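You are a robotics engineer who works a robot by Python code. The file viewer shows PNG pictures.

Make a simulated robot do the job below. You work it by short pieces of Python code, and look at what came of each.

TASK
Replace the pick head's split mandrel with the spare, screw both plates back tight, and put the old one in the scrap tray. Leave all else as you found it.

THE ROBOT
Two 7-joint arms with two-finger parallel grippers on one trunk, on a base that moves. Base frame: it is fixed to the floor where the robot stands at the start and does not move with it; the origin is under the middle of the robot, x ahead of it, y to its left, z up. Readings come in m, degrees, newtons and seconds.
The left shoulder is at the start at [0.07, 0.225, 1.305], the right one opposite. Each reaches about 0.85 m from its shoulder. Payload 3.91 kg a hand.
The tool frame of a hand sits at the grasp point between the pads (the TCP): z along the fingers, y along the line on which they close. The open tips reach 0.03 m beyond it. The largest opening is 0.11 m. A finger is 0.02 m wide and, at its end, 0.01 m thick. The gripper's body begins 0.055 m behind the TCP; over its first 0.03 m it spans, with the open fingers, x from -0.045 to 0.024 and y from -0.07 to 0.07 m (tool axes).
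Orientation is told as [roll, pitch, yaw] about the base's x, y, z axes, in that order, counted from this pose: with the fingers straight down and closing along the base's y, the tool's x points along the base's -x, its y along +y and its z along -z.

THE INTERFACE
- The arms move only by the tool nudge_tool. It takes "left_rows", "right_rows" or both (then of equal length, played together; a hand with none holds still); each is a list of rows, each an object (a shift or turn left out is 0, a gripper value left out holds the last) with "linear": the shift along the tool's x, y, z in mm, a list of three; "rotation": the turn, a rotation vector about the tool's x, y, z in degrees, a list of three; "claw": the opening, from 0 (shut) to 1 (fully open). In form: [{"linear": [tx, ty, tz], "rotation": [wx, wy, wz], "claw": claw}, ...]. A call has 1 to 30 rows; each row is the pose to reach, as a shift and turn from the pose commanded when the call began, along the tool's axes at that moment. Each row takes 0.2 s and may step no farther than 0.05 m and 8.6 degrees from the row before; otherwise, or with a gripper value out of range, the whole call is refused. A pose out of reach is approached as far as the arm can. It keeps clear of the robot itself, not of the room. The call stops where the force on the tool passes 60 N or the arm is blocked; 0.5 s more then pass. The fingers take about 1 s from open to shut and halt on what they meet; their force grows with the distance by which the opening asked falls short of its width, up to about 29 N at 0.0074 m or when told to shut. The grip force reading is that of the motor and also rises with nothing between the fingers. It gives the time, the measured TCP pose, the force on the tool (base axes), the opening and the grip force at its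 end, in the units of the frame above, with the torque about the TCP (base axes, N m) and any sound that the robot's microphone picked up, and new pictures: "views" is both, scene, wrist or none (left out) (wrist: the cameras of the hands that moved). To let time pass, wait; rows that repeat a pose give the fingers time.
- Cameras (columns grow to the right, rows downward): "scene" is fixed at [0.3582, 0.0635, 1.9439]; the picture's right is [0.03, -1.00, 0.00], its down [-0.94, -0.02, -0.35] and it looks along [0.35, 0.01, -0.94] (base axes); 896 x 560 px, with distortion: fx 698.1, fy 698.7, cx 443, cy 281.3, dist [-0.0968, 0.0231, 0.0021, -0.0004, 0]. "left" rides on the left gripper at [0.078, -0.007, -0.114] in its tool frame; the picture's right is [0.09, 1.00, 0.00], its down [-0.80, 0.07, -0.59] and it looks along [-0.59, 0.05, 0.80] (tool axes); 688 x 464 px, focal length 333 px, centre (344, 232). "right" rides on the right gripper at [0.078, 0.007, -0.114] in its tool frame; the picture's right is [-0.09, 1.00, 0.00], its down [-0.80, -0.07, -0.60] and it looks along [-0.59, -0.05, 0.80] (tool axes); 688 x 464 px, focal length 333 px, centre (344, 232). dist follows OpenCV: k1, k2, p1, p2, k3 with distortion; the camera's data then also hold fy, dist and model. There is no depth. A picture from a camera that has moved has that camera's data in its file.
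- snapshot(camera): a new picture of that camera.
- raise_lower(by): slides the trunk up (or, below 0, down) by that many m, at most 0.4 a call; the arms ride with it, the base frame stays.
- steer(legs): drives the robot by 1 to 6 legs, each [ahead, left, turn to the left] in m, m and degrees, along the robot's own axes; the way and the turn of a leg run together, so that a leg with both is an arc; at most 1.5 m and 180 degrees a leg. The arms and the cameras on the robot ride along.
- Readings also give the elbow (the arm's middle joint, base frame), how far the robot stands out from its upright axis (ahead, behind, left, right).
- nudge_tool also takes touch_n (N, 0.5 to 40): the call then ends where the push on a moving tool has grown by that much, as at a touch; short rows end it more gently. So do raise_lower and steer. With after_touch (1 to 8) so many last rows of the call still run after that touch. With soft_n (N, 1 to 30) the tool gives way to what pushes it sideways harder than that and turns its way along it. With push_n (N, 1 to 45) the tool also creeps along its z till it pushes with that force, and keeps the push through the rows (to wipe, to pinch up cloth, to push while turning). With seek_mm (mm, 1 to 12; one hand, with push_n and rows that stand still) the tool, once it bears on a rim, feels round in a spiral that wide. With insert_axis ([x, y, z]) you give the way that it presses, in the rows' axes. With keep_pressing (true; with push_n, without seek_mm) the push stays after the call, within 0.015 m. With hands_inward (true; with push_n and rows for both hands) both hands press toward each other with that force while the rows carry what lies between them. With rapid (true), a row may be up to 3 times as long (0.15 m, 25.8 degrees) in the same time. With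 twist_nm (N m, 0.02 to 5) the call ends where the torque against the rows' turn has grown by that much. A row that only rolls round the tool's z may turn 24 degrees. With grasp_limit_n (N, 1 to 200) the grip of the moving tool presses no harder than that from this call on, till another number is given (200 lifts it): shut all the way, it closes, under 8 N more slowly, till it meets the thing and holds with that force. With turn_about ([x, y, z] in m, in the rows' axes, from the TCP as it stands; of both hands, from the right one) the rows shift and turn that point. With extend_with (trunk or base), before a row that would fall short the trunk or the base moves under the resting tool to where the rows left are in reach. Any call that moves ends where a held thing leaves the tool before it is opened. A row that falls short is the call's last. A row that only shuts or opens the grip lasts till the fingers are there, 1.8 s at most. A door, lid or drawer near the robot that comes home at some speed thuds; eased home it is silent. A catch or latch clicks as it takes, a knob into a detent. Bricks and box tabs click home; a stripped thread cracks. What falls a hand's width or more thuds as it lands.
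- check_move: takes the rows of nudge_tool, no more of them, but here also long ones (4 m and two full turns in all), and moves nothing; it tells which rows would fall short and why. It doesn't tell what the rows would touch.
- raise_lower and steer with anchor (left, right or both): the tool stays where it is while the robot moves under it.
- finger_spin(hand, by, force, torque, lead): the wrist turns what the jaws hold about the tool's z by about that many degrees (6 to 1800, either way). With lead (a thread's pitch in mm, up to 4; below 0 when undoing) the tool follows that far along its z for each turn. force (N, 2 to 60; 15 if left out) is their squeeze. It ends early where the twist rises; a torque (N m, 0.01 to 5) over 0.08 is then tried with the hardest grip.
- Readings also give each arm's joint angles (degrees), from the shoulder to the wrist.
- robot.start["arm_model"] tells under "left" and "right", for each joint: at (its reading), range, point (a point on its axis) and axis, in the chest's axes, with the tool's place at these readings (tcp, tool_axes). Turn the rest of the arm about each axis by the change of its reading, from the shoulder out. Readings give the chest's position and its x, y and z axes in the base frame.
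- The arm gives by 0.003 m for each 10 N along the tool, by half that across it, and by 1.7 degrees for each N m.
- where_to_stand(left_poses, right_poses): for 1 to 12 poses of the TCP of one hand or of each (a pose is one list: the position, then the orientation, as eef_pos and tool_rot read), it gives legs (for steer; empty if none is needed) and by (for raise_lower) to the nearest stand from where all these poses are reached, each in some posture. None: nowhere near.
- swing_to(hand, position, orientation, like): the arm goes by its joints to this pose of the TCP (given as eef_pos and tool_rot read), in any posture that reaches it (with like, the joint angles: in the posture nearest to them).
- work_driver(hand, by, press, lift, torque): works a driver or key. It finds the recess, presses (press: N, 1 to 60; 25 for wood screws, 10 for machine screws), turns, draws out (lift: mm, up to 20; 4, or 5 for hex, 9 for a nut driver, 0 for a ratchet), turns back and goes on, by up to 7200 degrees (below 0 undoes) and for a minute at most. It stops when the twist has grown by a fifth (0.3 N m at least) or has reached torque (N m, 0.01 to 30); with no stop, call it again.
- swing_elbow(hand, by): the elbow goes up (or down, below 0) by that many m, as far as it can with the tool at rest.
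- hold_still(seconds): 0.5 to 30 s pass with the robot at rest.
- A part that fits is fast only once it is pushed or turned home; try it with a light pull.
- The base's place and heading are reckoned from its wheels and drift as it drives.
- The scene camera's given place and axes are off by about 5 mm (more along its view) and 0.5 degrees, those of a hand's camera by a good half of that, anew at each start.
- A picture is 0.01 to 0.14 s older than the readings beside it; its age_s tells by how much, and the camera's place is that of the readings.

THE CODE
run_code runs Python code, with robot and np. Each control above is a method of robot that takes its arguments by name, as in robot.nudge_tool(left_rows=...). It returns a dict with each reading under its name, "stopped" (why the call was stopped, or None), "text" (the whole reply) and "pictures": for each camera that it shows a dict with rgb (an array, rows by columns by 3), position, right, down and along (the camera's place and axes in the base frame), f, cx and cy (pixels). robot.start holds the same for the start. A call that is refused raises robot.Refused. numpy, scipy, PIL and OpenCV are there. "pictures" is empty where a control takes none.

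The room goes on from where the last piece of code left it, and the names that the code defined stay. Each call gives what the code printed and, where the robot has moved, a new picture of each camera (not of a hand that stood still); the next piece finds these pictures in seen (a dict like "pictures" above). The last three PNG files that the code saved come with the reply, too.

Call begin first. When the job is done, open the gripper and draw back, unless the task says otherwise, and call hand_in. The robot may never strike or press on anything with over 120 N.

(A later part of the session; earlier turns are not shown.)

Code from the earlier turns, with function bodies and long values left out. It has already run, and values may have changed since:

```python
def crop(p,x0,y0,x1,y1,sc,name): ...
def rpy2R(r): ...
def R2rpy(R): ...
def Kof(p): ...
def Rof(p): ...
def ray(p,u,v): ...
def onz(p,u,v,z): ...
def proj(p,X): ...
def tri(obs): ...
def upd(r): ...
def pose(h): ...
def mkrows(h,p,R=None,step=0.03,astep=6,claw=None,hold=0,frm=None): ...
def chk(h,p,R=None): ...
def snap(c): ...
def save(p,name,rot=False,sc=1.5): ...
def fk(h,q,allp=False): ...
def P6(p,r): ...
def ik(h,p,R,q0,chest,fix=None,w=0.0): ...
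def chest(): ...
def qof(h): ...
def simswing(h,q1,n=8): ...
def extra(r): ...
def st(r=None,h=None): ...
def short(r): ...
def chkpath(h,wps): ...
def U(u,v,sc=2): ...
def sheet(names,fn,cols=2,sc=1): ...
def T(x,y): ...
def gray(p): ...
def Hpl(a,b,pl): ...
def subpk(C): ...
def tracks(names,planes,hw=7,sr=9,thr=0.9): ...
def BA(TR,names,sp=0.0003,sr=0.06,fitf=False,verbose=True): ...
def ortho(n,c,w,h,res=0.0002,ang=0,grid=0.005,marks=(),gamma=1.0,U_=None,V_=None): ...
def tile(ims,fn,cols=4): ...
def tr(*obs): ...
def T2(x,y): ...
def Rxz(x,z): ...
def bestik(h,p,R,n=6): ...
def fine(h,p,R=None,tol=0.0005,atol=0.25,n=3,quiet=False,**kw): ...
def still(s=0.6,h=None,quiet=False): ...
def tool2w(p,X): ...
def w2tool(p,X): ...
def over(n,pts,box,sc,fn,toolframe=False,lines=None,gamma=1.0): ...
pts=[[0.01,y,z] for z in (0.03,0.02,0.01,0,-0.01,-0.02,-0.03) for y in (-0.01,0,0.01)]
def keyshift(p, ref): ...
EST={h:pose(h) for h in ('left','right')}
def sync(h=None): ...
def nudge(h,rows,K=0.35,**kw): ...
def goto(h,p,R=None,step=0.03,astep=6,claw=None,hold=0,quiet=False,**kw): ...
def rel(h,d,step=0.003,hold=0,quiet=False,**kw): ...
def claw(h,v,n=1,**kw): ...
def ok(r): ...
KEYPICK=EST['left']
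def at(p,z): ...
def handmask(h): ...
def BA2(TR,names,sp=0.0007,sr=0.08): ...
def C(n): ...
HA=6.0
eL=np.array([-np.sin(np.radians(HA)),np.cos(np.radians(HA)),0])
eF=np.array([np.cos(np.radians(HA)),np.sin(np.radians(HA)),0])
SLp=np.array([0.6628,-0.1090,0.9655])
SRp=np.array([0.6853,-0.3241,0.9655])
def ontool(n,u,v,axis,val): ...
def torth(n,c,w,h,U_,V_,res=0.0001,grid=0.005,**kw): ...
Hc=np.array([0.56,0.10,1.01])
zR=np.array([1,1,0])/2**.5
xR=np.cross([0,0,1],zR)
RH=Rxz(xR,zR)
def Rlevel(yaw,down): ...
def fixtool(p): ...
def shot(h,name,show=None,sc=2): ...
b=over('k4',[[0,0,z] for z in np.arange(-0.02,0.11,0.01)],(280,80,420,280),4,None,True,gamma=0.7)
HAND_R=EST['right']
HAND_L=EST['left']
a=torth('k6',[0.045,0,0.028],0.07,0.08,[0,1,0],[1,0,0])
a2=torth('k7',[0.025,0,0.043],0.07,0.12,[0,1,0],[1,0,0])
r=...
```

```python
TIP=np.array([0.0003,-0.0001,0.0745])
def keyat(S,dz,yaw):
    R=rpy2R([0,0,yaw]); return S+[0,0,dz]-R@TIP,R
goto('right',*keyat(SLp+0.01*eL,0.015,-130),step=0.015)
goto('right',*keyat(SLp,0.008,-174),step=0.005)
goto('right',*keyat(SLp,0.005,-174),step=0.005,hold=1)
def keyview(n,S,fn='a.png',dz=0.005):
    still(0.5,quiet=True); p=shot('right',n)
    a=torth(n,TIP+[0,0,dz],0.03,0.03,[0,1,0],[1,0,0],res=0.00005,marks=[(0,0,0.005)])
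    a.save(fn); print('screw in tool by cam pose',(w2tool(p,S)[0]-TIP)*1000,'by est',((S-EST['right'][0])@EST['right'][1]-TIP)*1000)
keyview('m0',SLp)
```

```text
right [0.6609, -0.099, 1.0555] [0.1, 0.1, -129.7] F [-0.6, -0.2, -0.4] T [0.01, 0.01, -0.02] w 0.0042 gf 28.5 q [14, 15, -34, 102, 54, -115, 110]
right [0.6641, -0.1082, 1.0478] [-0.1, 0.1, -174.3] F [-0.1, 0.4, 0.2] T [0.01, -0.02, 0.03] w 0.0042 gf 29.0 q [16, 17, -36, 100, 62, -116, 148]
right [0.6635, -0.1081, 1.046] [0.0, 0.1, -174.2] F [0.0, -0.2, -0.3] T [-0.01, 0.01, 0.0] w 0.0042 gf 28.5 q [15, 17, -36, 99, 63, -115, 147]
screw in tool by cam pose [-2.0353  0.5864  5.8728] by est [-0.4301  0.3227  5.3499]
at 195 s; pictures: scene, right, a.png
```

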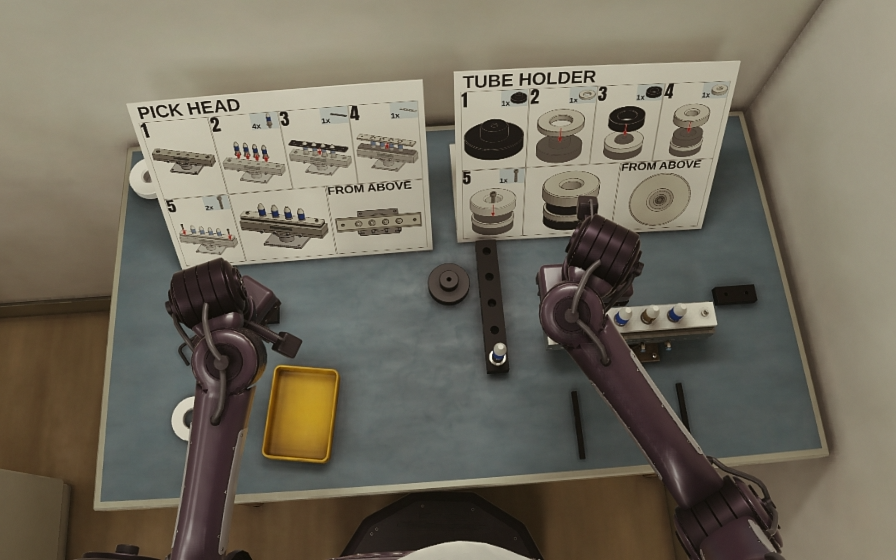

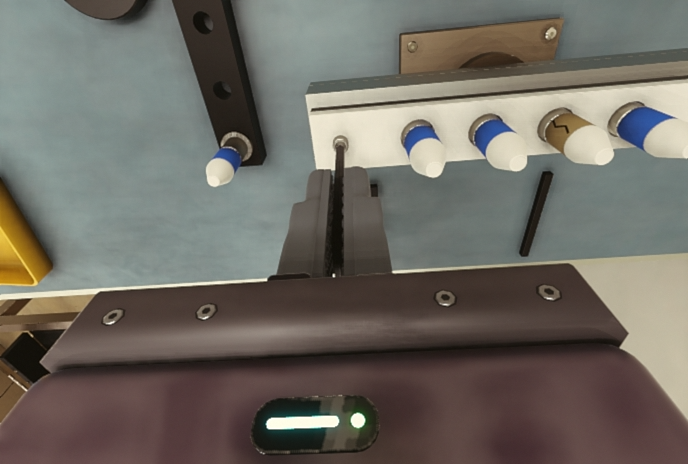

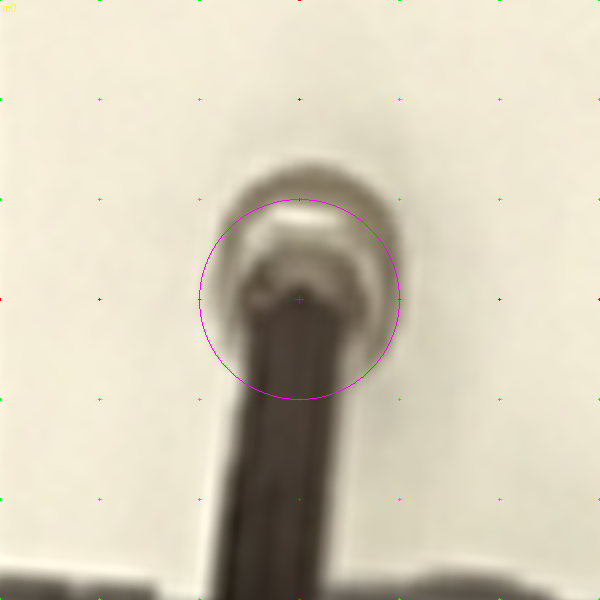

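```python
def trel(h,d,**kw): return rel(h,EST[h][1]@np.array(d,float),**kw)
trel('right',[0,0.0003,0],quiet=True)
z0=EST['right'][0][2]
r=rel('right',[0,0,-0.012],step=0.0005,touch_n=4)
print(z0-pose('right')[0][2]); still(0.8,'right'); keyview('m1',SLp,dz=-0.002)
```

```text
right [0.6622, -0.109, 1.0364] [-0.2, 0.0, -174.1] F [-1.1, 1.3, 1.9] T [0.09, 0.04, 0.02] w 0.0042 gf 29.3 q [14, 16, -35, 98, 63, -114, 146]
  >> stopped in row 21 (right hand): the force on the tool changed by as much as was asked; the commanded pose now lies on the row's line, as far along as the tool got
0.008862500135135898
right [0.6622, -0.1091, 1.0364] [-0.2, 0.0, -174.1] F [-1.7, 1.3, 1.8] T [0.11, 0.04, 0.04] w 0.0042 gf 29.3 q [14, 16, -35, 98, 63, -114, 146]
screw in tool by cam pose [ 0.5237  0.1602 -2.0959] by est [ 0.2968  0.4092 -3.6006]
at 201 s; pictures: scene, right, a.png
```

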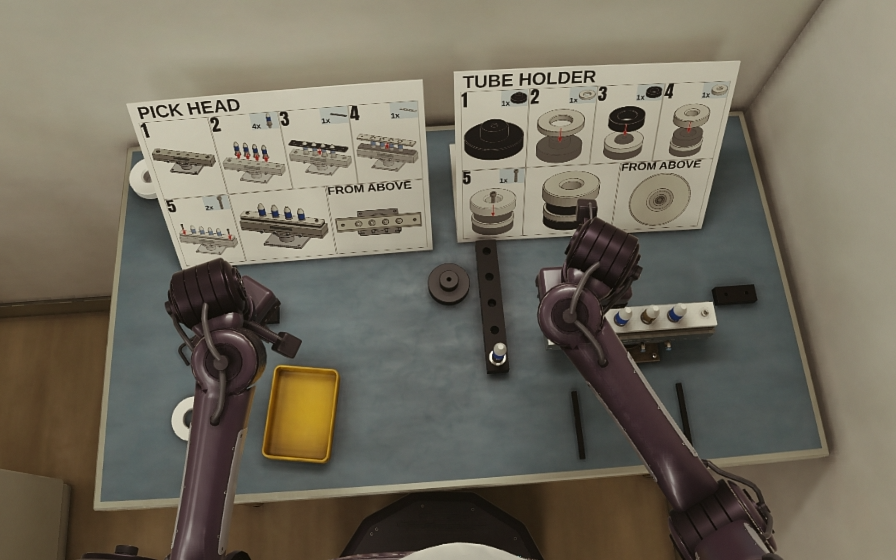

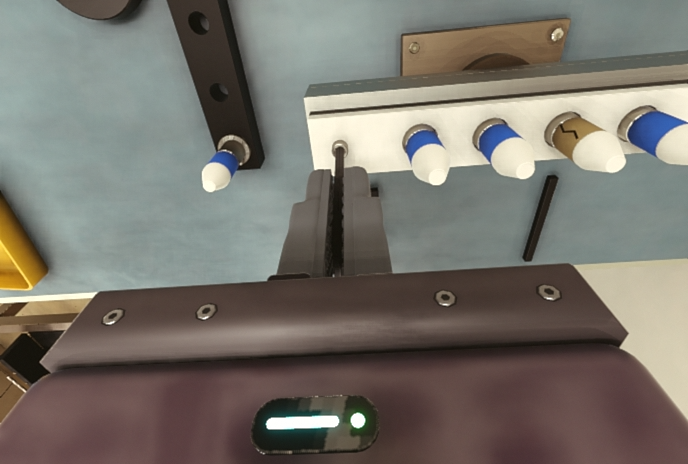

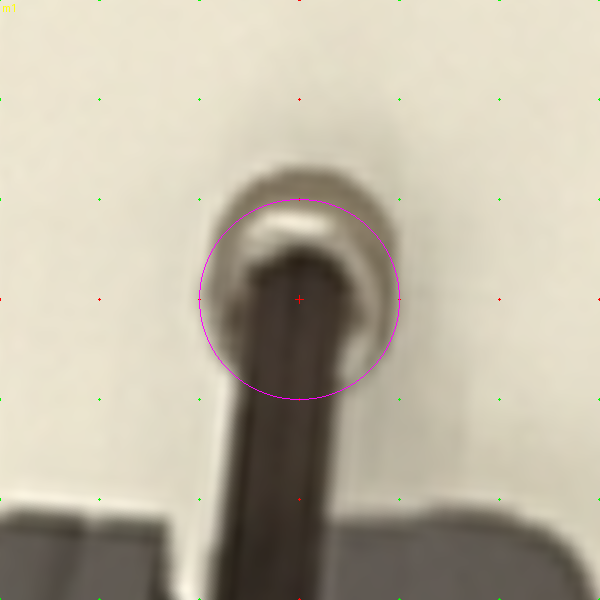

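```python
def turn(h,deg,dz=0.0,about=None,hold=2,n=None,**kw):
    """deg>0: anticlockwise seen from above (undo); dz up in m"""
    n=n or max(1,int(np.ceil(abs(deg)/6)))
    rows=[{'linear':[0,0,-dz*1000*i/n],'rotation':[0,0,-deg*i/n]} for i in range(1,n+1)]; rows+=[dict(rows[-1]) for _ in range(hold)]
    if about is not None: kw['turn_about']=[float(x) for x in about]
    return nudge(h,rows,**kw)
def line(r,h='right'): print('yaw',r[h+'_tool_rot'],'z',r[h+'_eef_pos'][2],'F',r[h+'_force'],'T',r[h+'_wrist_torque'],'w',r[h+'_grip_width'],r['stopped'] or ''); extra(r)
r=rel('right',[0,0,-0.001],hold=2,quiet=True); line(r)
for i in range(10):
    r=turn('right',3,about=TIP,hold=3); line(r)
    if not ok(r) or r['right_grip_width']>0.0056 or abs(r['right_wrist_torque'][2])>0.7: break
```

```text
yaw [-0.1, -0.2, -174.0] z 1.0364 F [-3.0, -0.8, 5.9] T [0.0, 0.17, -0.05] w 0.0042 
yaw [-0.1, -0.3, -171.0] z 1.0364 F [0.1, 0.3, 4.5] T [0.11, 0.03, 0.02] w 0.0042 
yaw [0.0, -0.1, -168.1] z 1.0364 F [-0.6, 1.3, 1.6] T [0.1, 0.04, 0.01] w 0.0042 
yaw [-0.1, -0.1, -165.2] z 1.0364 F [-0.4, 1.2, 1.7] T [0.09, 0.02, -0.04] w 0.0042 
yaw [-0.4, -0.1, -162.3] z 1.0364 F [-1.7, 0.9, 1.0] T [0.1, 0.08, -0.05] w 0.0042 
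yaw [-0.2, 0.0, -158.9] z 1.0364 F [-0.2, 1.1, 1.4] T [0.13, 0.02, -0.05] w 0.0042 
yaw [0.2, -0.2, -155.9] z 1.0364 F [-1.2, 2.9, 1.0] T [0.19, -0.01, -0.08] w 0.0042 
yaw [-0.1, -0.2, -153.0] z 1.0364 F [0.2, 1.2, 2.2] T [0.12, 0.0, -0.03] w 0.0042 
yaw [0.2, 0.0, -150.1] z 1.0364 F [-0.5, 0.0, 2.8] T [0.04, 0.02, 0.02] w 0.0042 
yaw [0.2, 0.0, -147.1] z 1.0364 F [0.5, 0.5, 2.9] T [0.09, 0.0, -0.05] w 0.0042 
yaw [0.0, 0.0, -144.2] z 1.0364 F [-0.5, 1.4, 1.3] T [0.04, 0.05, -0.04] w 0.0042
at 211 s; pictures: scene, right
```

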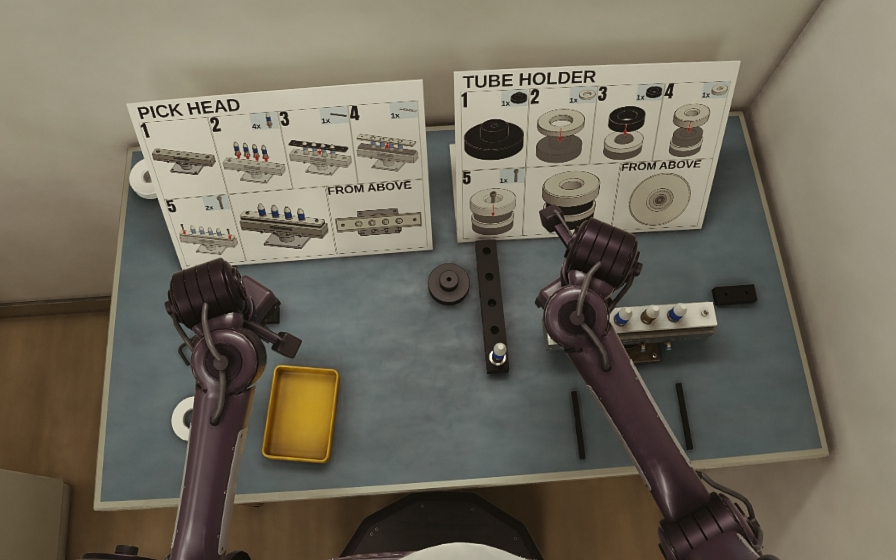

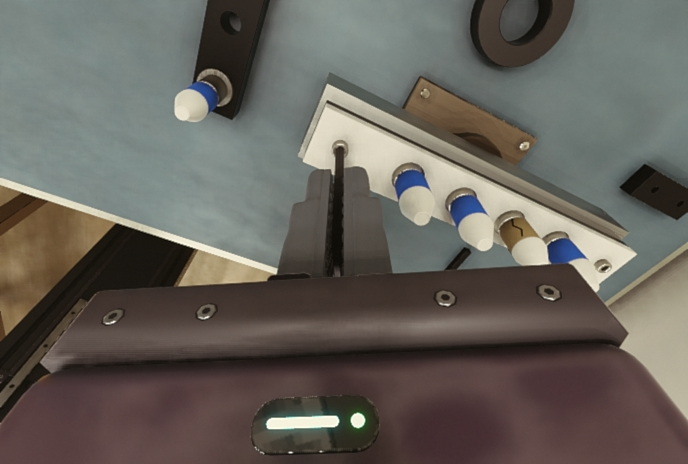

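```python
for i in range(10):
    r=turn('right',6,about=TIP,hold=3); line(r)
    if not ok(r) or r['right_grip_width']>0.0056 or abs(r['right_wrist_torque'][2])>0.7: break
r=rel('right',[0,0,0.015],step=0.002)
goto('right',*keyat(SLp-0.05*eL-0.03*eF,0.008,-84),step=0.015) if False else None
goto('right',*keyat(SLp-0.035*eF,0.012,-84),step=0.015)
goto('right',at(SLp-0.035*eF-0.055*eL,1.0),[0,0,-84],step=0.015) if False else None
still(0.5,quiet=True); shot('right','m2')
ortho('m2',SLp,0.024,0.024,0.00005,ang=HA).save('a.png')
```

```text
yaw [-0.2, 0.0, -138.2] z 1.0364 F [-0.3, 0.5, 1.7] T [0.11, -0.03, -0.02] w 0.0042 
yaw [-0.1, -0.1, -132.0] z 1.0371 F [0.1, 1.1, 1.8] T [0.07, -0.02, -0.03] w 0.0042 
yaw [0.1, -0.1, -125.7] z 1.0371 F [-0.5, 1.7, 1.3] T [0.17, 0.0, -0.02] w 0.0042 
yaw [0.3, 0.3, -119.9] z 1.0369 F [1.7, 1.9, 1.5] T [0.14, -0.11, 0.01] w 0.0042 
yaw [0.2, 0.2, -113.8] z 1.0369 F [2.1, 2.0, 1.8] T [0.11, -0.14, -0.05] w 0.0042 
yaw [0.0, -0.4, -108.0] z 1.0377 F [0.9, 1.1, 2.0] T [0.03, -0.07, 0.02] w 0.0042 
yaw [0.5, 0.0, -101.9] z 1.0377 F [2.8, 1.3, 1.5] T [0.09, -0.18, -0.02] w 0.0042 
yaw [0.0, 0.3, -96.2] z 1.0375 F [1.7, 2.3, 1.9] T [0.18, -0.09, -0.04] w 0.0042 
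yaw [0.1, 0.0, -90.1] z 1.0375 F [0.7, 2.0, 1.9] T [0.08, -0.05, 0.01] w 0.0042 
yaw [0.1, -0.2, -83.9] z 1.0375 F [0.1, 2.1, 2.1] T [0.17, 0.02, -0.03] w 0.0042 
right [0.6637, -0.1094, 1.051] [0.0, -0.4, -83.9] F [0.3, -0.6, 0.1] T [-0.02, 0.0, -0.05] w 0.0042 gf 28.9 q [8, 9, -22, 104, 32, -111, 75]
right [0.6275, -0.1137, 1.0513] [-0.1, 0.3, -83.8] F [0.9, -0.4, -1.3] T [-0.01, -0.01, -0.02] w 0.0042 gf 29.4 q [2, 11, -23, 111, 33, -111, 76]
at 224 s; pictures: scene, right, a.png
```

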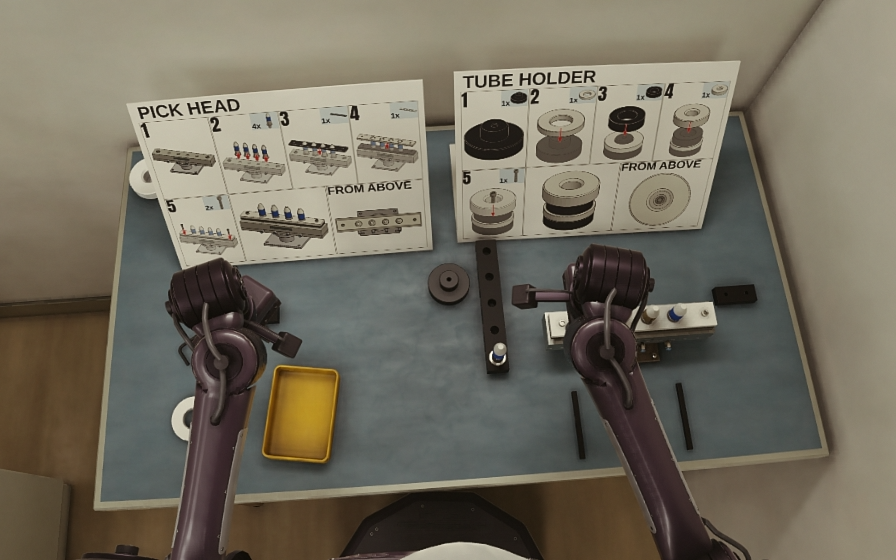

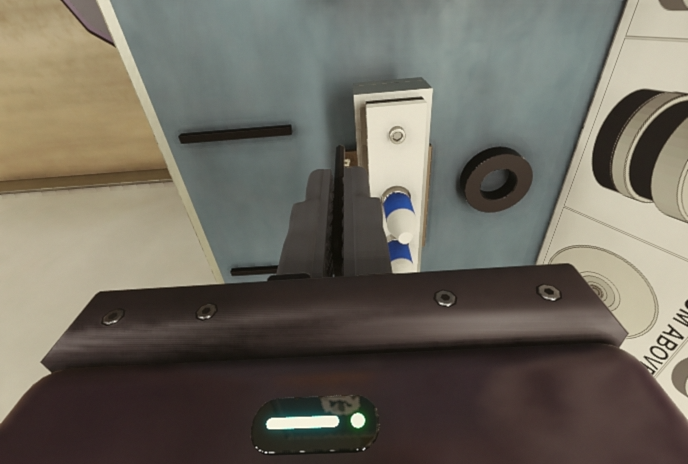

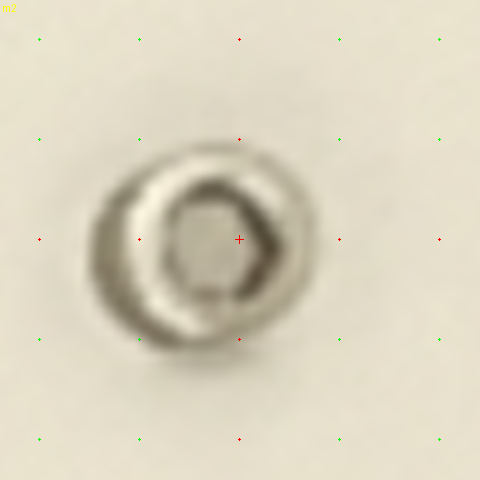

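```python
goto('right',*keyat(SLp-0.055*eF,0.012,-100),step=0.02)
goto('right',*keyat(SRp-0.055*eF,0.012,-150),step=0.025)
print(chkpath('right',[keyat(SRp,0.008,-174),keyat(SRp,-0.003,-174),keyat(SRp,-0.003,-114),keyat(SRp,-0.003,-84)]))
goto('right',*keyat(SRp,0.008,-174),step=0.015)
goto('right',*keyat(SRp,0.005,-174),step=0.005,hold=1)
keyview('m3',SRp)
```

```text
right [0.6088, -0.1162, 1.0514] [-0.2, 0.2, -100.4] F [-0.2, -0.4, 0.2] T [0.02, -0.05, -0.02] w 0.0042 gf 29.4 q [0, 15, -26, 114, 39, -112, 90]
right [0.6322, -0.3289, 1.0509] [0.2, -0.2, -150.1] F [0.8, 0.4, -0.6] T [0.02, 0.01, 0.0] w 0.0042 gf 29.2 q [2, 19, 4, 102, 51, -114, 97]
every row is in reach
right [0.6847, -0.3253, 1.0478] [-0.1, 0.1, -173.9] F [0.0, 0.2, 0.0] T [0.01, 0.02, -0.01] w 0.0042 gf 29.3 q [12, 19, -2, 90, 57, -113, 117]
right [0.6862, -0.3243, 1.0453] [-0.1, 0.1, -173.8] F [-0.6, 0.9, -0.5] T [0.01, 0.0, 0.0] w 0.0042 gf 28.9 q [13, 18, -2, 90, 57, -112, 117]
screw in tool by cam pose [-1.4604  0.2854  6.2098] by est [-0.4593 -0.019   5.105 ]
at 230 s; pictures: scene, right, a.png
```

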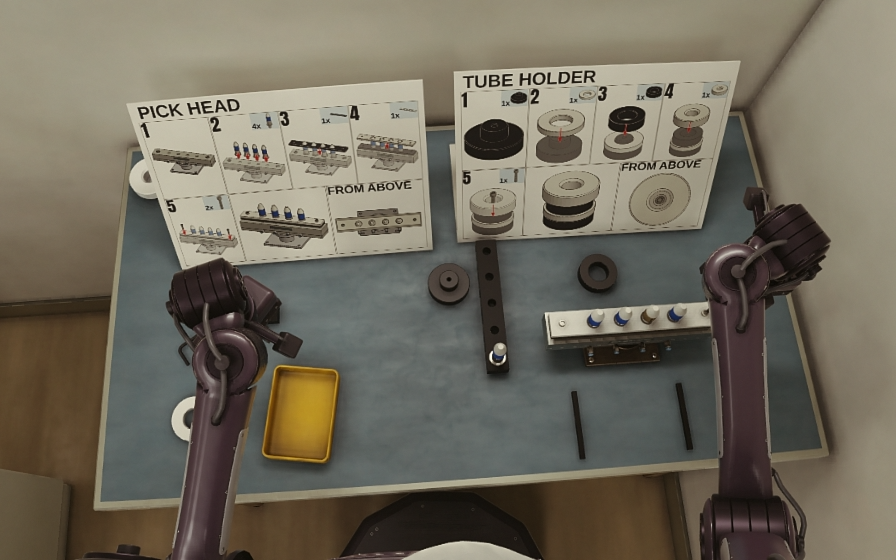

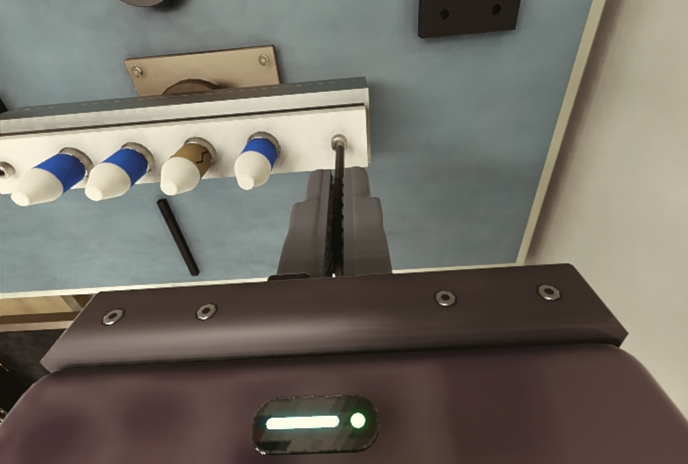

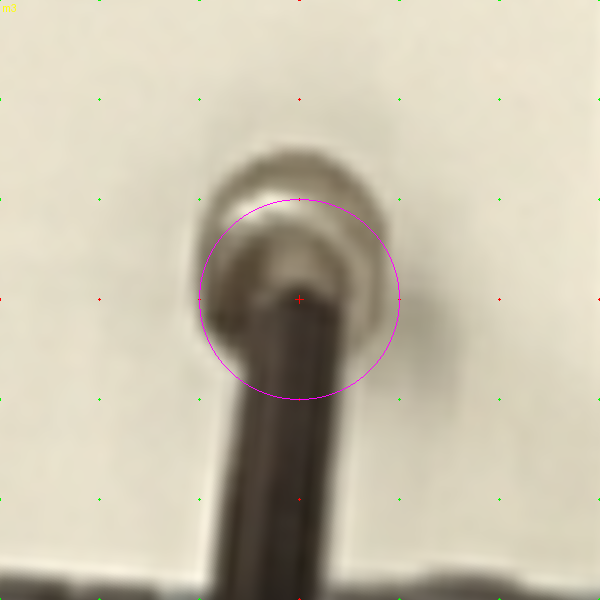

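```python
trel('right',[0.0005,-0.0005,0],quiet=True)
z0=EST['right'][0][2]
r=rel('right',[0,0,-0.012],step=0.0005,touch_n=4)
d=z0-pose('right')[0][2]; print('went',d); keyview('m4',SRp,dz=-0.002)
if d>0.0072:
    r=rel('right',[0,0,-0.001],hold=2,quiet=True); line(r)
    for i in range(10):
        r=turn('right',2,about=TIP,hold=4); line(r)
        if not ok(r) or r['right_grip_width']>0.0056 or abs(r['right_wrist_torque'][2])>0.7: break
```

```text
right [0.6843, -0.3237, 1.0376] [-0.2, 0.0, -173.8] F [0.1, 0.2, -0.1] T [0.06, -0.01, 0.02] w 0.0042 gf 29.9 q [13, 17, -1, 89, 57, -110, 116]
  >> stopped in row 23 (right hand): the force on the tool changed by as much as was asked; the commanded pose now lies on the row's line, as far along as the tool got
went 0.007538647062176107
screw in tool by cam pose [-1.1002  0.0887 -3.0587] by est [ 0.651   0.8573 -2.4022]
yaw [-0.1, 0.1, -173.9] z 1.0376 F [0.1, 0.3, 1.6] T [0.05, 0.04, -0.01] w 0.0042 
yaw [-0.2, 0.0, -172.0] z 1.0376 F [-0.5, 0.9, 2.8] T [0.02, 0.06, 0.0] w 0.0042 
yaw [0.3, -0.1, -169.8] z 1.0372 F [-0.2, -0.2, 2.3] T [0.0, 0.01, -0.01] w 0.0042 
yaw [0.3, -0.1, -168.2] z 1.0372 F [-0.9, -1.6, 3.6] T [-0.08, 0.01, -0.05] w 0.0042 
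yaw [-0.1, 0.1, -166.2] z 1.0374 F [-1.0, 0.1, 3.6] T [-0.01, 0.02, -0.08] w 0.0042 
yaw [0.0, 0.0, -164.2] z 1.0374 F [0.8, 0.8, 2.8] T [-0.04, -0.01, -0.08] w 0.0042 
yaw [0.0, 0.1, -162.3] z 1.0374 F [-0.4, -0.4, 2.8] T [-0.06, 0.0, -0.05] w 0.0042 
yaw [0.2, -0.2, -160.3] z 1.0374 F [-1.1, -0.3, 4.9] T [-0.02, 0.05, -0.06] w 0.0042 
yaw [0.3, -0.2, -158.4] z 1.0374 F [-0.7, -1.1, 6.2] T [-0.03, 0.05, -0.06] w 0.0042 
yaw [0.0, -0.2, -155.9] z 1.0374 F [-0.6, -0.3, 6.6] T [-0.04, 0.07, -0.07] w 0.0042 
yaw [0.3, 0.1, -154.0] z 1.0374 F [-0.8, -1.2, 6.2] T [-0.09, 0.08, -0.03] w 0.0042
at 248 s; pictures: scene, right, a.png
```

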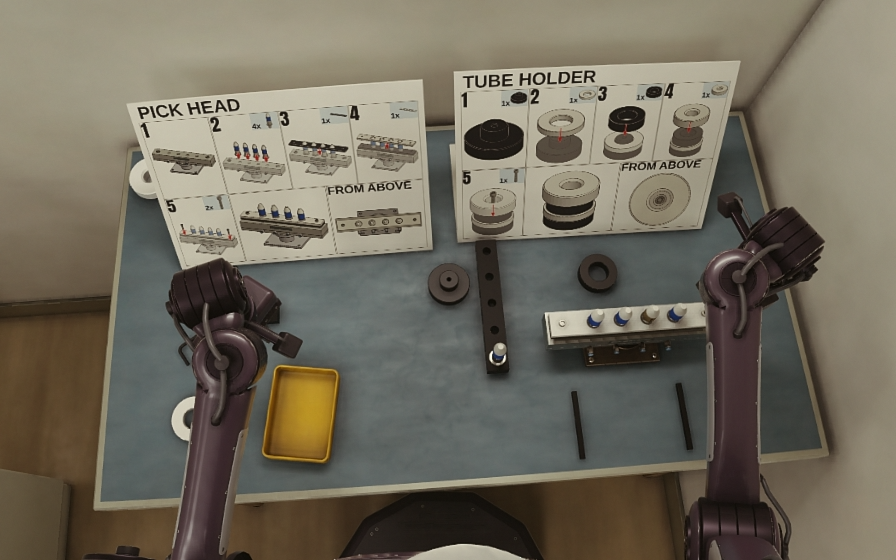

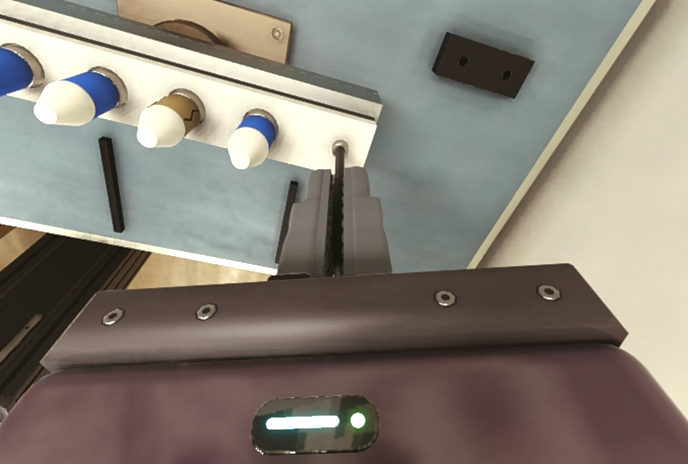

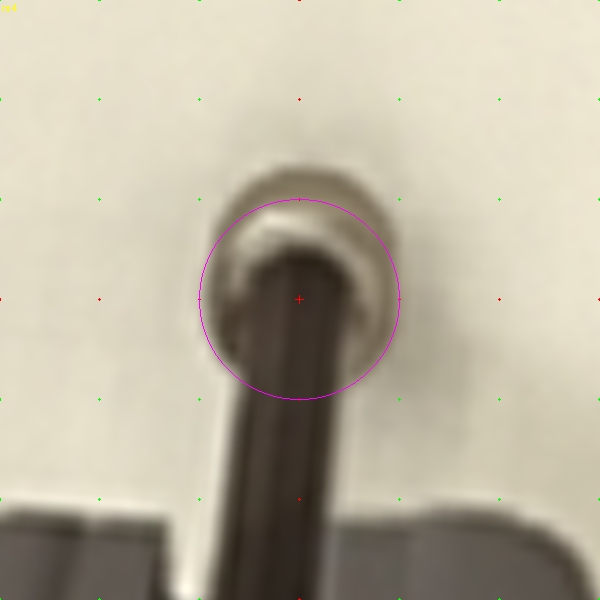

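```python
for i in range(5):
    r=turn('right',14,dz=0.0001,about=TIP,hold=3); line(r)
    if not ok(r) or r['right_grip_width']>0.0056: break
r=rel('right',[0,0,0.016],step=0.002)
goto('right',*keyat(SRp-0.04*eF,0.012,-84),step=0.015)
still(0.5,quiet=True); shot('right','m5')
ortho('m5',SRp,0.024,0.024,0.00005,ang=HA).save('a.png')
r=goto('right',[0.60,-0.30,1.055],rpy2R([0,0,-90]))
for p,R in [([0.57,-0.17,1.055],rpy2R([0,0,-95])),([0.55,-0.14,1.06],Rlevel(0,60)),([0.55,-0.10,1.07],Rlevel(10,30)),([0.53,-0.03,1.05],Rlevel(30,10)),(Hc-0.07*zR,RH),HAND_R]:
    r=goto('right',p,R)
    if not ok(r): break
```

```text
yaw [0.1, -0.1, -140.2] z 1.0374 F [-1.2, -2.2, 2.4] T [-0.11, 0.08, -0.03] w 0.0042 
yaw [0.0, -0.5, -125.8] z 1.0368 F [0.0, -0.6, 2.6] T [-0.07, 0.0, 0.0] w 0.0042 
yaw [0.0, -0.3, -112.1] z 1.0368 F [0.3, -1.2, 3.4] T [-0.12, -0.03, -0.03] w 0.0042 
yaw [0.1, 0.1, -97.9] z 1.0369 F [-0.2, -0.3, 1.6] T [-0.07, 0.0, -0.01] w 0.0042 
yaw [0.0, 0.1, -83.9] z 1.0369 F [-0.3, -0.7, 1.6] T [-0.05, -0.02, -0.02] w 0.0042 
right [0.6861, -0.3228, 1.052] [0.0, 0.1, -84.0] F [-1.5, 0.2, -0.8] T [0.01, 0.01, 0.0] w 0.0042 gf 28.4 q [10, 9, 12, 95, 22, -108, 49]
right [0.6461, -0.3279, 1.0504] [0.0, 0.2, -84.0] F [0.2, 0.2, -0.7] T [0.03, 0.02, -0.01] w 0.0042 gf 28.7 q [4, 8, 15, 103, 23, -110, 47]
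right [0.5991, -0.3008, 1.0553] [0.0, 0.0, -90.2] F [0.0, 0.0, -0.3] T [0.01, 0.0, 0.01] w 0.0042 gf 29.0 q [-6, 8, 12, 114, 26, -111, 55]
right [0.57, -0.1696, 1.0541] [-0.2, -0.1, -94.8] F [0.5, 0.3, -0.2] T [0.02, 0.0, 0.03] w 0.0042 gf 28.7 q [-13, 13, -12, 123, 29, -110, 82]
right [0.5488, -0.1405, 1.0605] [30.2, -0.3, -90.0] F [-0.2, 0.2, 0.9] T [-0.01, 0.0, 0.03] w 0.0042 gf 29.2 q [-38, 14, -19, 138, 32, -66, 80]
right [0.5496, -0.1003, 1.0697] [60.2, 0.3, -79.8] F [-0.1, 0.1, 0.0] T [0.0, 0.0, 0.01] w 0.0042 gf 28.7 q [-53, 15, -15, 134, 11, -19, 89]
right [0.5287, -0.0293, 1.0505] [80.0, 0.0, -60.2] F [0.0, 0.1, 0.6] T [-0.02, 0.03, 0.01] w 0.0042 gf 28.9 q [-48, 23, -19, 119, -1, 13, 90]
right [0.5099, 0.0516, 1.0101] [89.9, 0.2, -45.1] F [0.1, 0.3, 0.0] T [-0.03, 0.0, -0.03] w 0.0042 gf 29.1 q [-34, 22, -29, 102, -10, 28, 85]
right [0.5776, 0.1133, 1.0074] [90.1, -0.2, -45.0] F [0.3, -0.1, -0.6] T [0.0, 0.02, -0.02] w 0.0042 gf 28.9 q [-22, 12, -33, 93, -11, 21, 83]
at 269 s; pictures: scene, right, a.png
```

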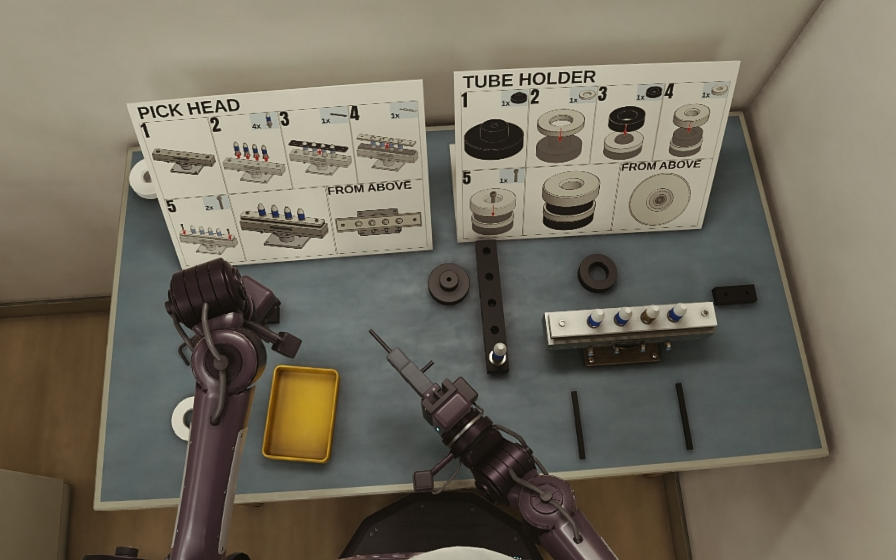

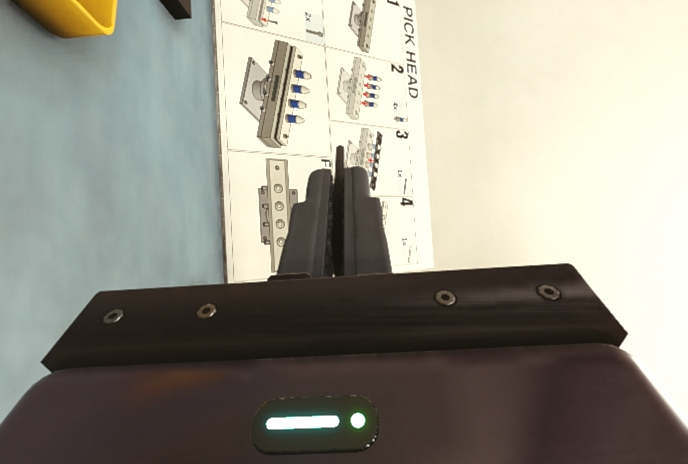

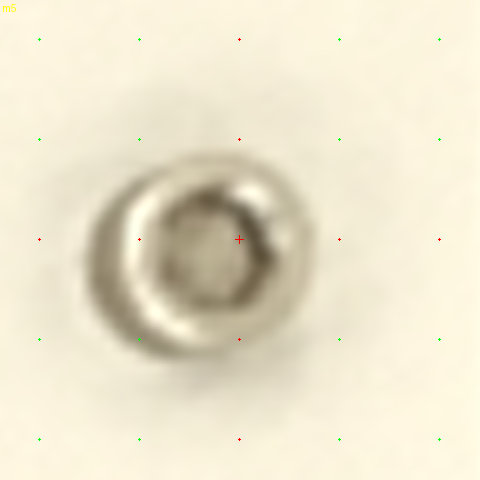

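```python
goto('left',HAND_L[0]+[0.01,0.08,0.02],HAND_L[1],step=0.02)
goto('left',HAND_L[0]+[0,0,0.02],HAND_L[1],step=0.015)
goto('left',HAND_L[0]+[0,0,-0.001],HAND_L[1],step=0.004,touch_n=4)
still(0.5,quiet=True); shot('right','k9'); shot('left','k10')
def hov(nl,nr,fn='a.png'):
    a=torth(nl,[0.025,0,0.028],0.07,0.12,[0,1,0],[1,0,0],res=0.00015)
    b=over(nr,[[0,0,z] for z in np.arange(0.03,0.08,0.01)],(300,110,400,210),8,None,True,gamma=0.6)
    tile([a,b],fn)
hov('k10','k9')
```

```text
left [0.6201, 0.2287, 1.0604] [0.5, 0.0, 45.3] F [0.5, 0.1, 0.1] T [0.04, -0.01, 0.0] w 0.0215 gf 0.1 q [-1, 9, -18, 114, 22, -112, 42]
left [0.6084, 0.1484, 1.058] [-0.1, 0.2, 45.0] F [0.1, 1.0, 0.0] T [-0.02, 0.0, 0.01] w 0.0215 gf 0.1 q [2, 8, -31, 112, 23, -111, 54]
left [0.6095, 0.1477, 1.0366] [-0.1, 0.3, 45.0] F [-0.2, -0.3, -0.6] T [0.03, 0.01, -0.02] w 0.0215 gf 0.0 q [1, 7, -30, 110, 23, -108, 53]
at 274 s; pictures: scene, left, a.png
```

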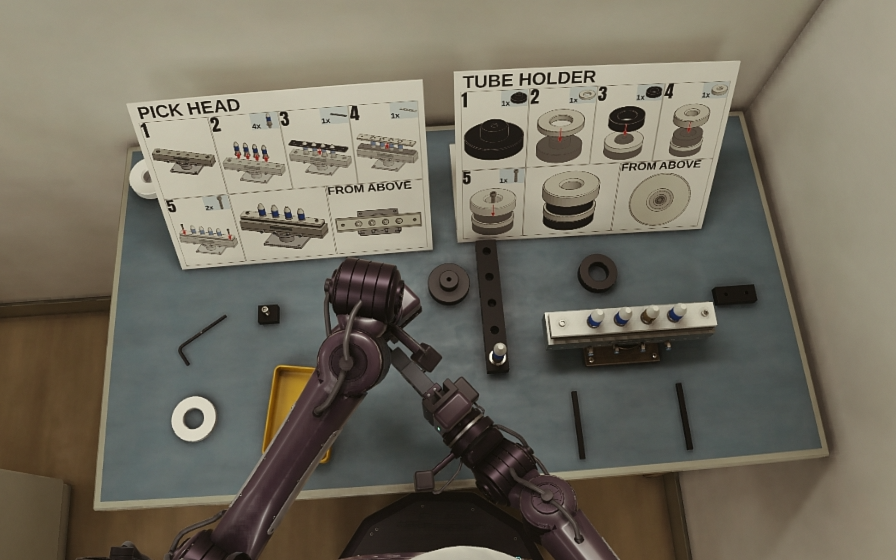

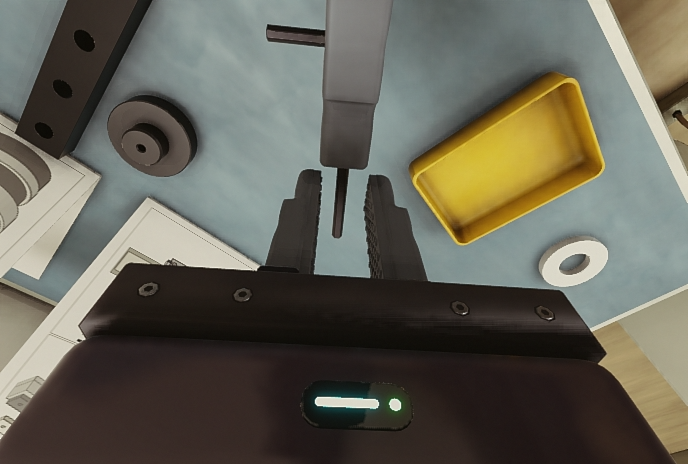

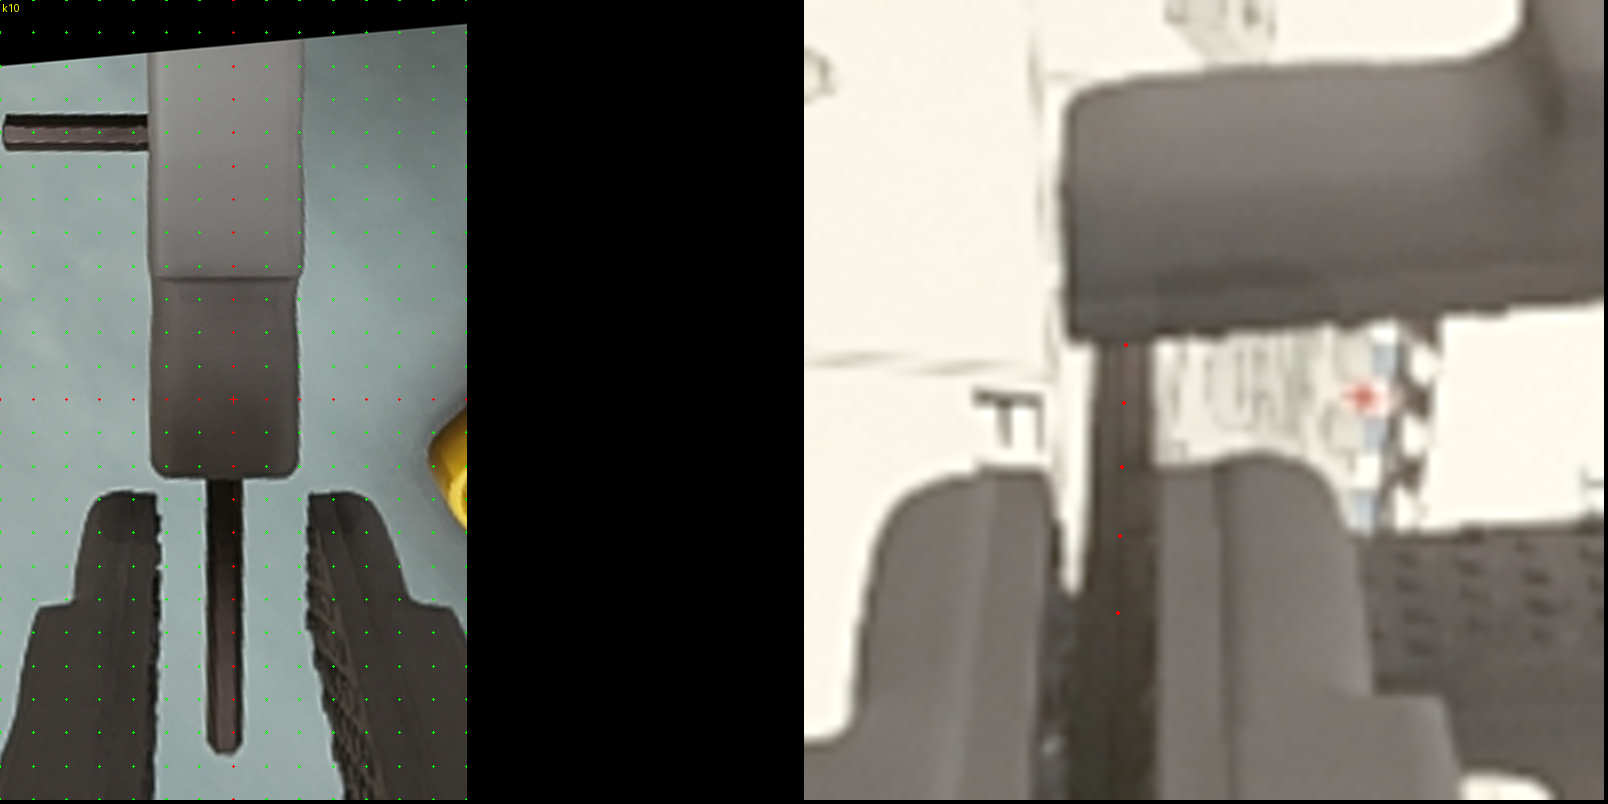

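```python
trel('left',[-0.003,-0.0014,-0.0003])
r=claw('left',0.0,2); st(r,'right')
HAND_L=EST['left']; HAND_R=EST['right']
r=claw('right',0.2); st(r,'left')
goto('right',Hc-0.07*zR,RH,step=0.015)
still(0.5,quiet=True); shot('left','k11'); shot('right','k12')
hov('k11','k12')
```

```text
left [0.6127, 0.1491, 1.0361] [-0.1, 0.3, 45.0] F [-0.3, -0.8, -0.2] T [-0.02, 0.0, 0.03] w 0.0215 gf 0.2 q [1, 7, -30, 109, 23, -108, 53]
left [0.6128, 0.149, 1.0365] [-0.1, 0.3, 45.1] F [-0.8, -0.5, 0.2] T [-0.01, 0.01, 0.06] w 0.0044 gf 28.9 q [1, 7, -30, 109, 23, -108, 53]
right [0.5767, 0.1119, 1.0084] [90.1, -0.2, -45.0] F [-0.5, -0.3, -0.9] T [0.0, -0.04, -0.02] w 0.0042 gf 28.8 q [-22, 12, -33, 93, -11, 21, 83]
right [0.5772, 0.1126, 1.0086] [90.1, -0.1, -45.0] F [-0.4, 0.0, -1.0] T [0.03, 0.01, 0.0] w 0.0212 gf 0.0 q [-22, 12, -33, 93, -11, 21, 83]
left [0.6128, 0.149, 1.0364] [-0.1, 0.2, 45.0] F [0.0, -0.5, 0.2] T [0.0, -0.02, 0.02] w 0.0044 gf 28.4 q [1, 7, -30, 109, 23, -108, 53]
right [0.5119, 0.0482, 1.0093] [90.1, -0.1, -45.0] F [0.4, 0.1, 0.8] T [0.0, -0.02, -0.03] w 0.0212 gf 0.1 q [-34, 22, -28, 101, -11, 28, 84]
at 280 s; pictures: scene, right, left, a.png
```

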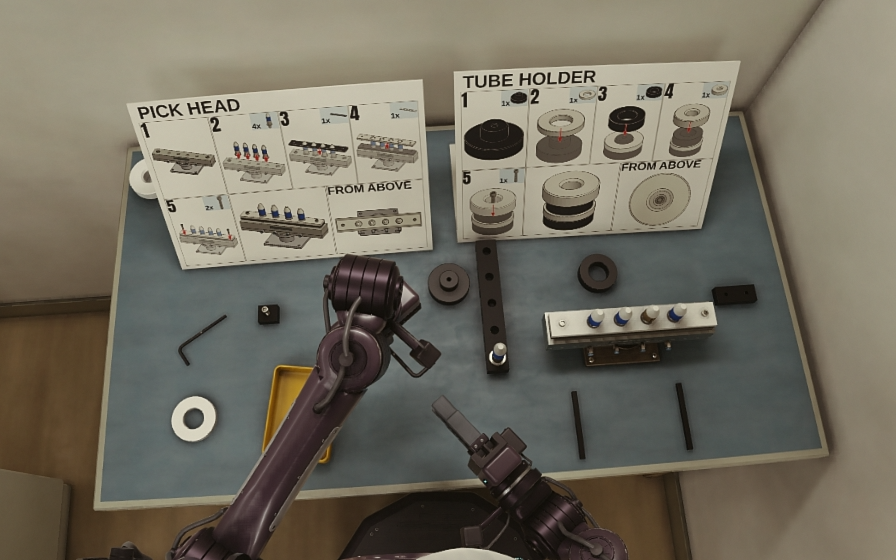

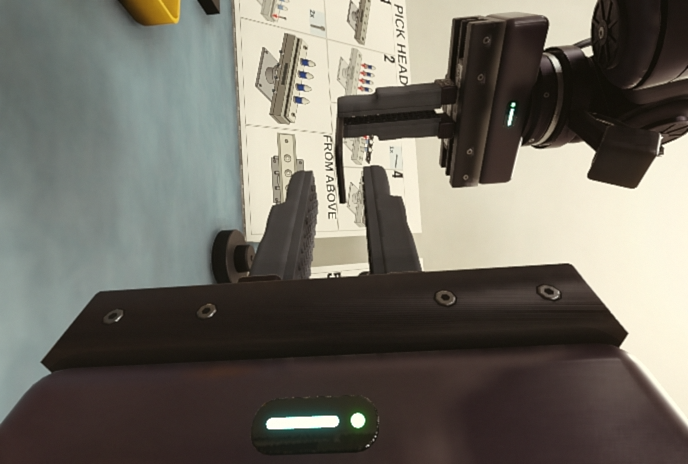

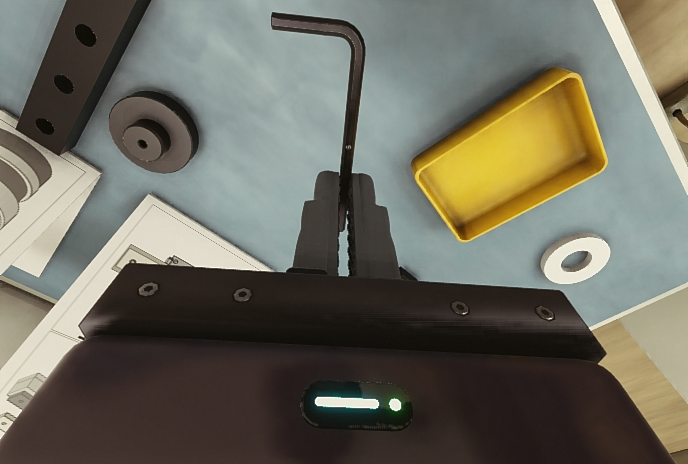

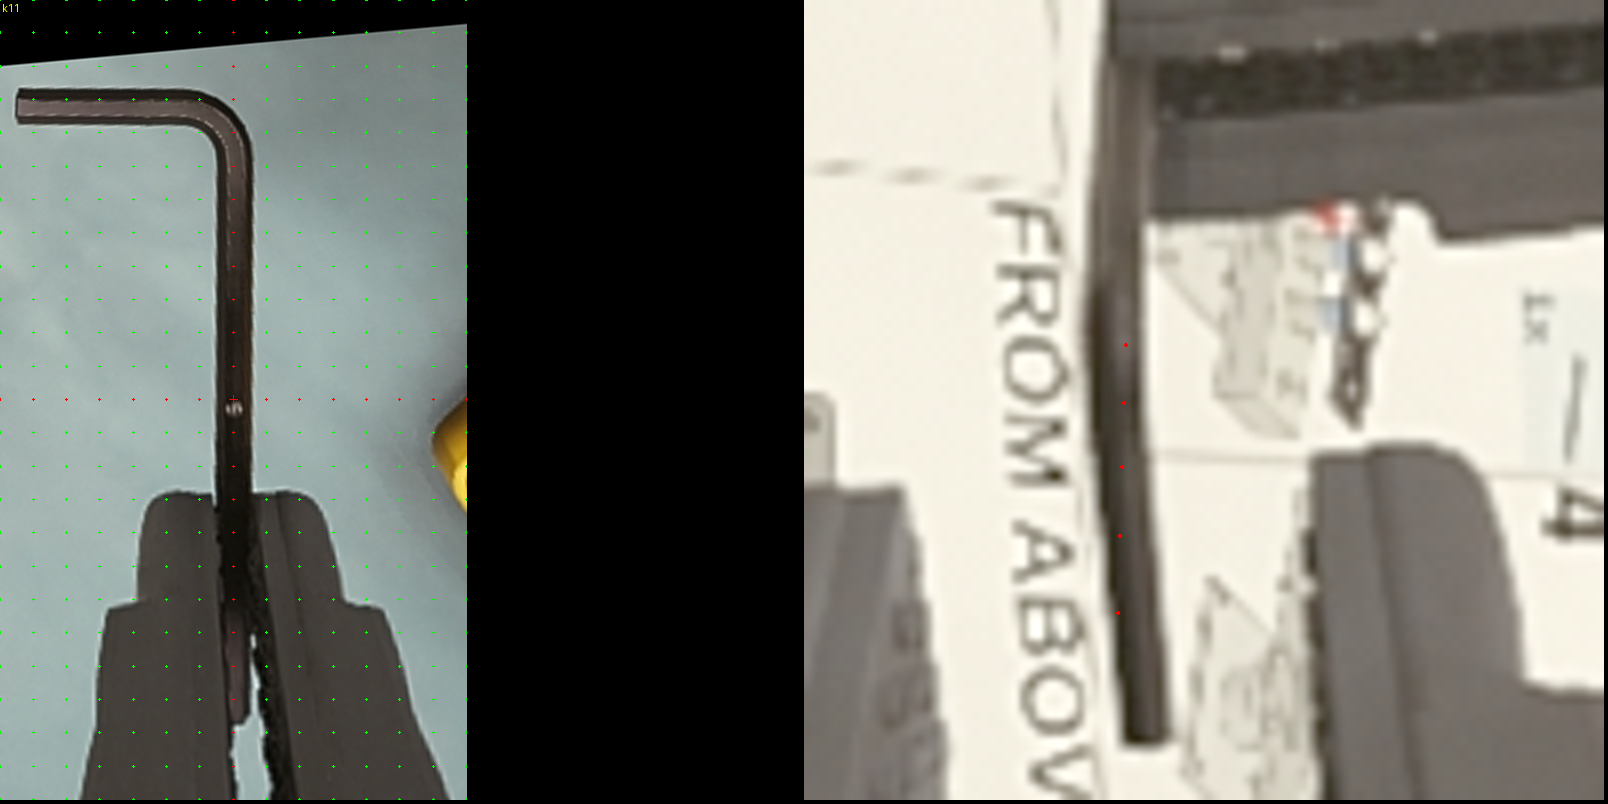

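```python
def right_to_vertical():
    for p,R in [([0.53,-0.03,1.05],Rlevel(30,10)),([0.55,-0.10,1.07],Rlevel(10,30)),([0.56,-0.13,1.06],Rlevel(0,60)),([0.59,-0.13,1.05],rpy2R([0,0,-100]))]:
        r=goto('right',p,R,quiet=True)
        if not ok(r): return False
    st(r,'right'); return True
def lay_key():
    goto('left',KEYPICK[0]+[0,0,0.09],[0,0,90],step=0.015,astep=5)
    goto('left',KEYPICK[0]+[0,0,0.02],KEYPICK[1],step=0.01,astep=5)
    goto('left',KEYPICK[0]+[0,0,0.005],KEYPICK[1],step=0.005)
    return rel('left',[0,0,-0.009],step=0.0005,touch_n=2.5)
if right_to_vertical():
    r=lay_key()
    if r['stopped']:
        claw('left',0.2); rel('left',[0,0,0.02],step=0.005); shot('left','k13')
```

```text
right [0.5909, -0.1309, 1.0503] [-0.1, 0.0, -99.9] F [-1.2, 0.2, -1.3] T [-0.02, 0.03, 0.02] w 0.0212 gf 0.1 q [0, 22, -30, 117, 52, -114, 83]
left [0.6027, 0.1465, 0.9815] [0.0, -0.1, 90.2] F [0.7, 0.3, -0.2] T [-0.02, -0.02, -0.04] w 0.0044 gf 28.3 q [0, 8, -35, 102, 41, -100, 85]
left [0.6047, 0.1482, 0.9129] [-0.3, 0.1, 138.6] F [-0.4, 0.4, -0.6] T [0.02, -0.02, -0.02] w 0.0044 gf 29.2 q [-2, -4, -28, 87, 59, -84, 108]
left [0.6033, 0.1465, 0.8956] [-0.3, 0.1, 138.6] F [0.7, 0.1, -0.6] T [0.01, 0.05, 0.0] w 0.0044 gf 29.1 q [-3, -7, -24, 84, 56, -80, 108]
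left [0.6032, 0.1473, 0.8919] [-0.3, 0.1, 138.6] F [-0.1, 0.2, 0.0] T [0.01, 0.02, 0.0] w 0.0044 gf 28.9 q [-3, -8, -23, 84, 54, -79, 108]
  >> stopped in row 15 (left hand): the force on the tool changed by as much as was asked; the commanded pose now lies on the row's line, as far along as the tool got
left [0.6031, 0.147, 0.8919] [-0.3, 0.1, 138.6] F [-0.1, -0.2, 0.3] T [-0.02, 0.04, -0.02] w 0.0215 gf 0.0 q [-3, -8, -23, 84, 54, -79, 108]
left [0.6036, 0.1474, 0.9112] [-0.3, 0.1, 138.6] F [-0.1, -0.1, -0.3] T [0.04, 0.01, -0.02] w 0.0215 gf 0.0 q [-2, -4, -28, 87, 59, -84, 108]
at 298 s; pictures: scene, right, left
```

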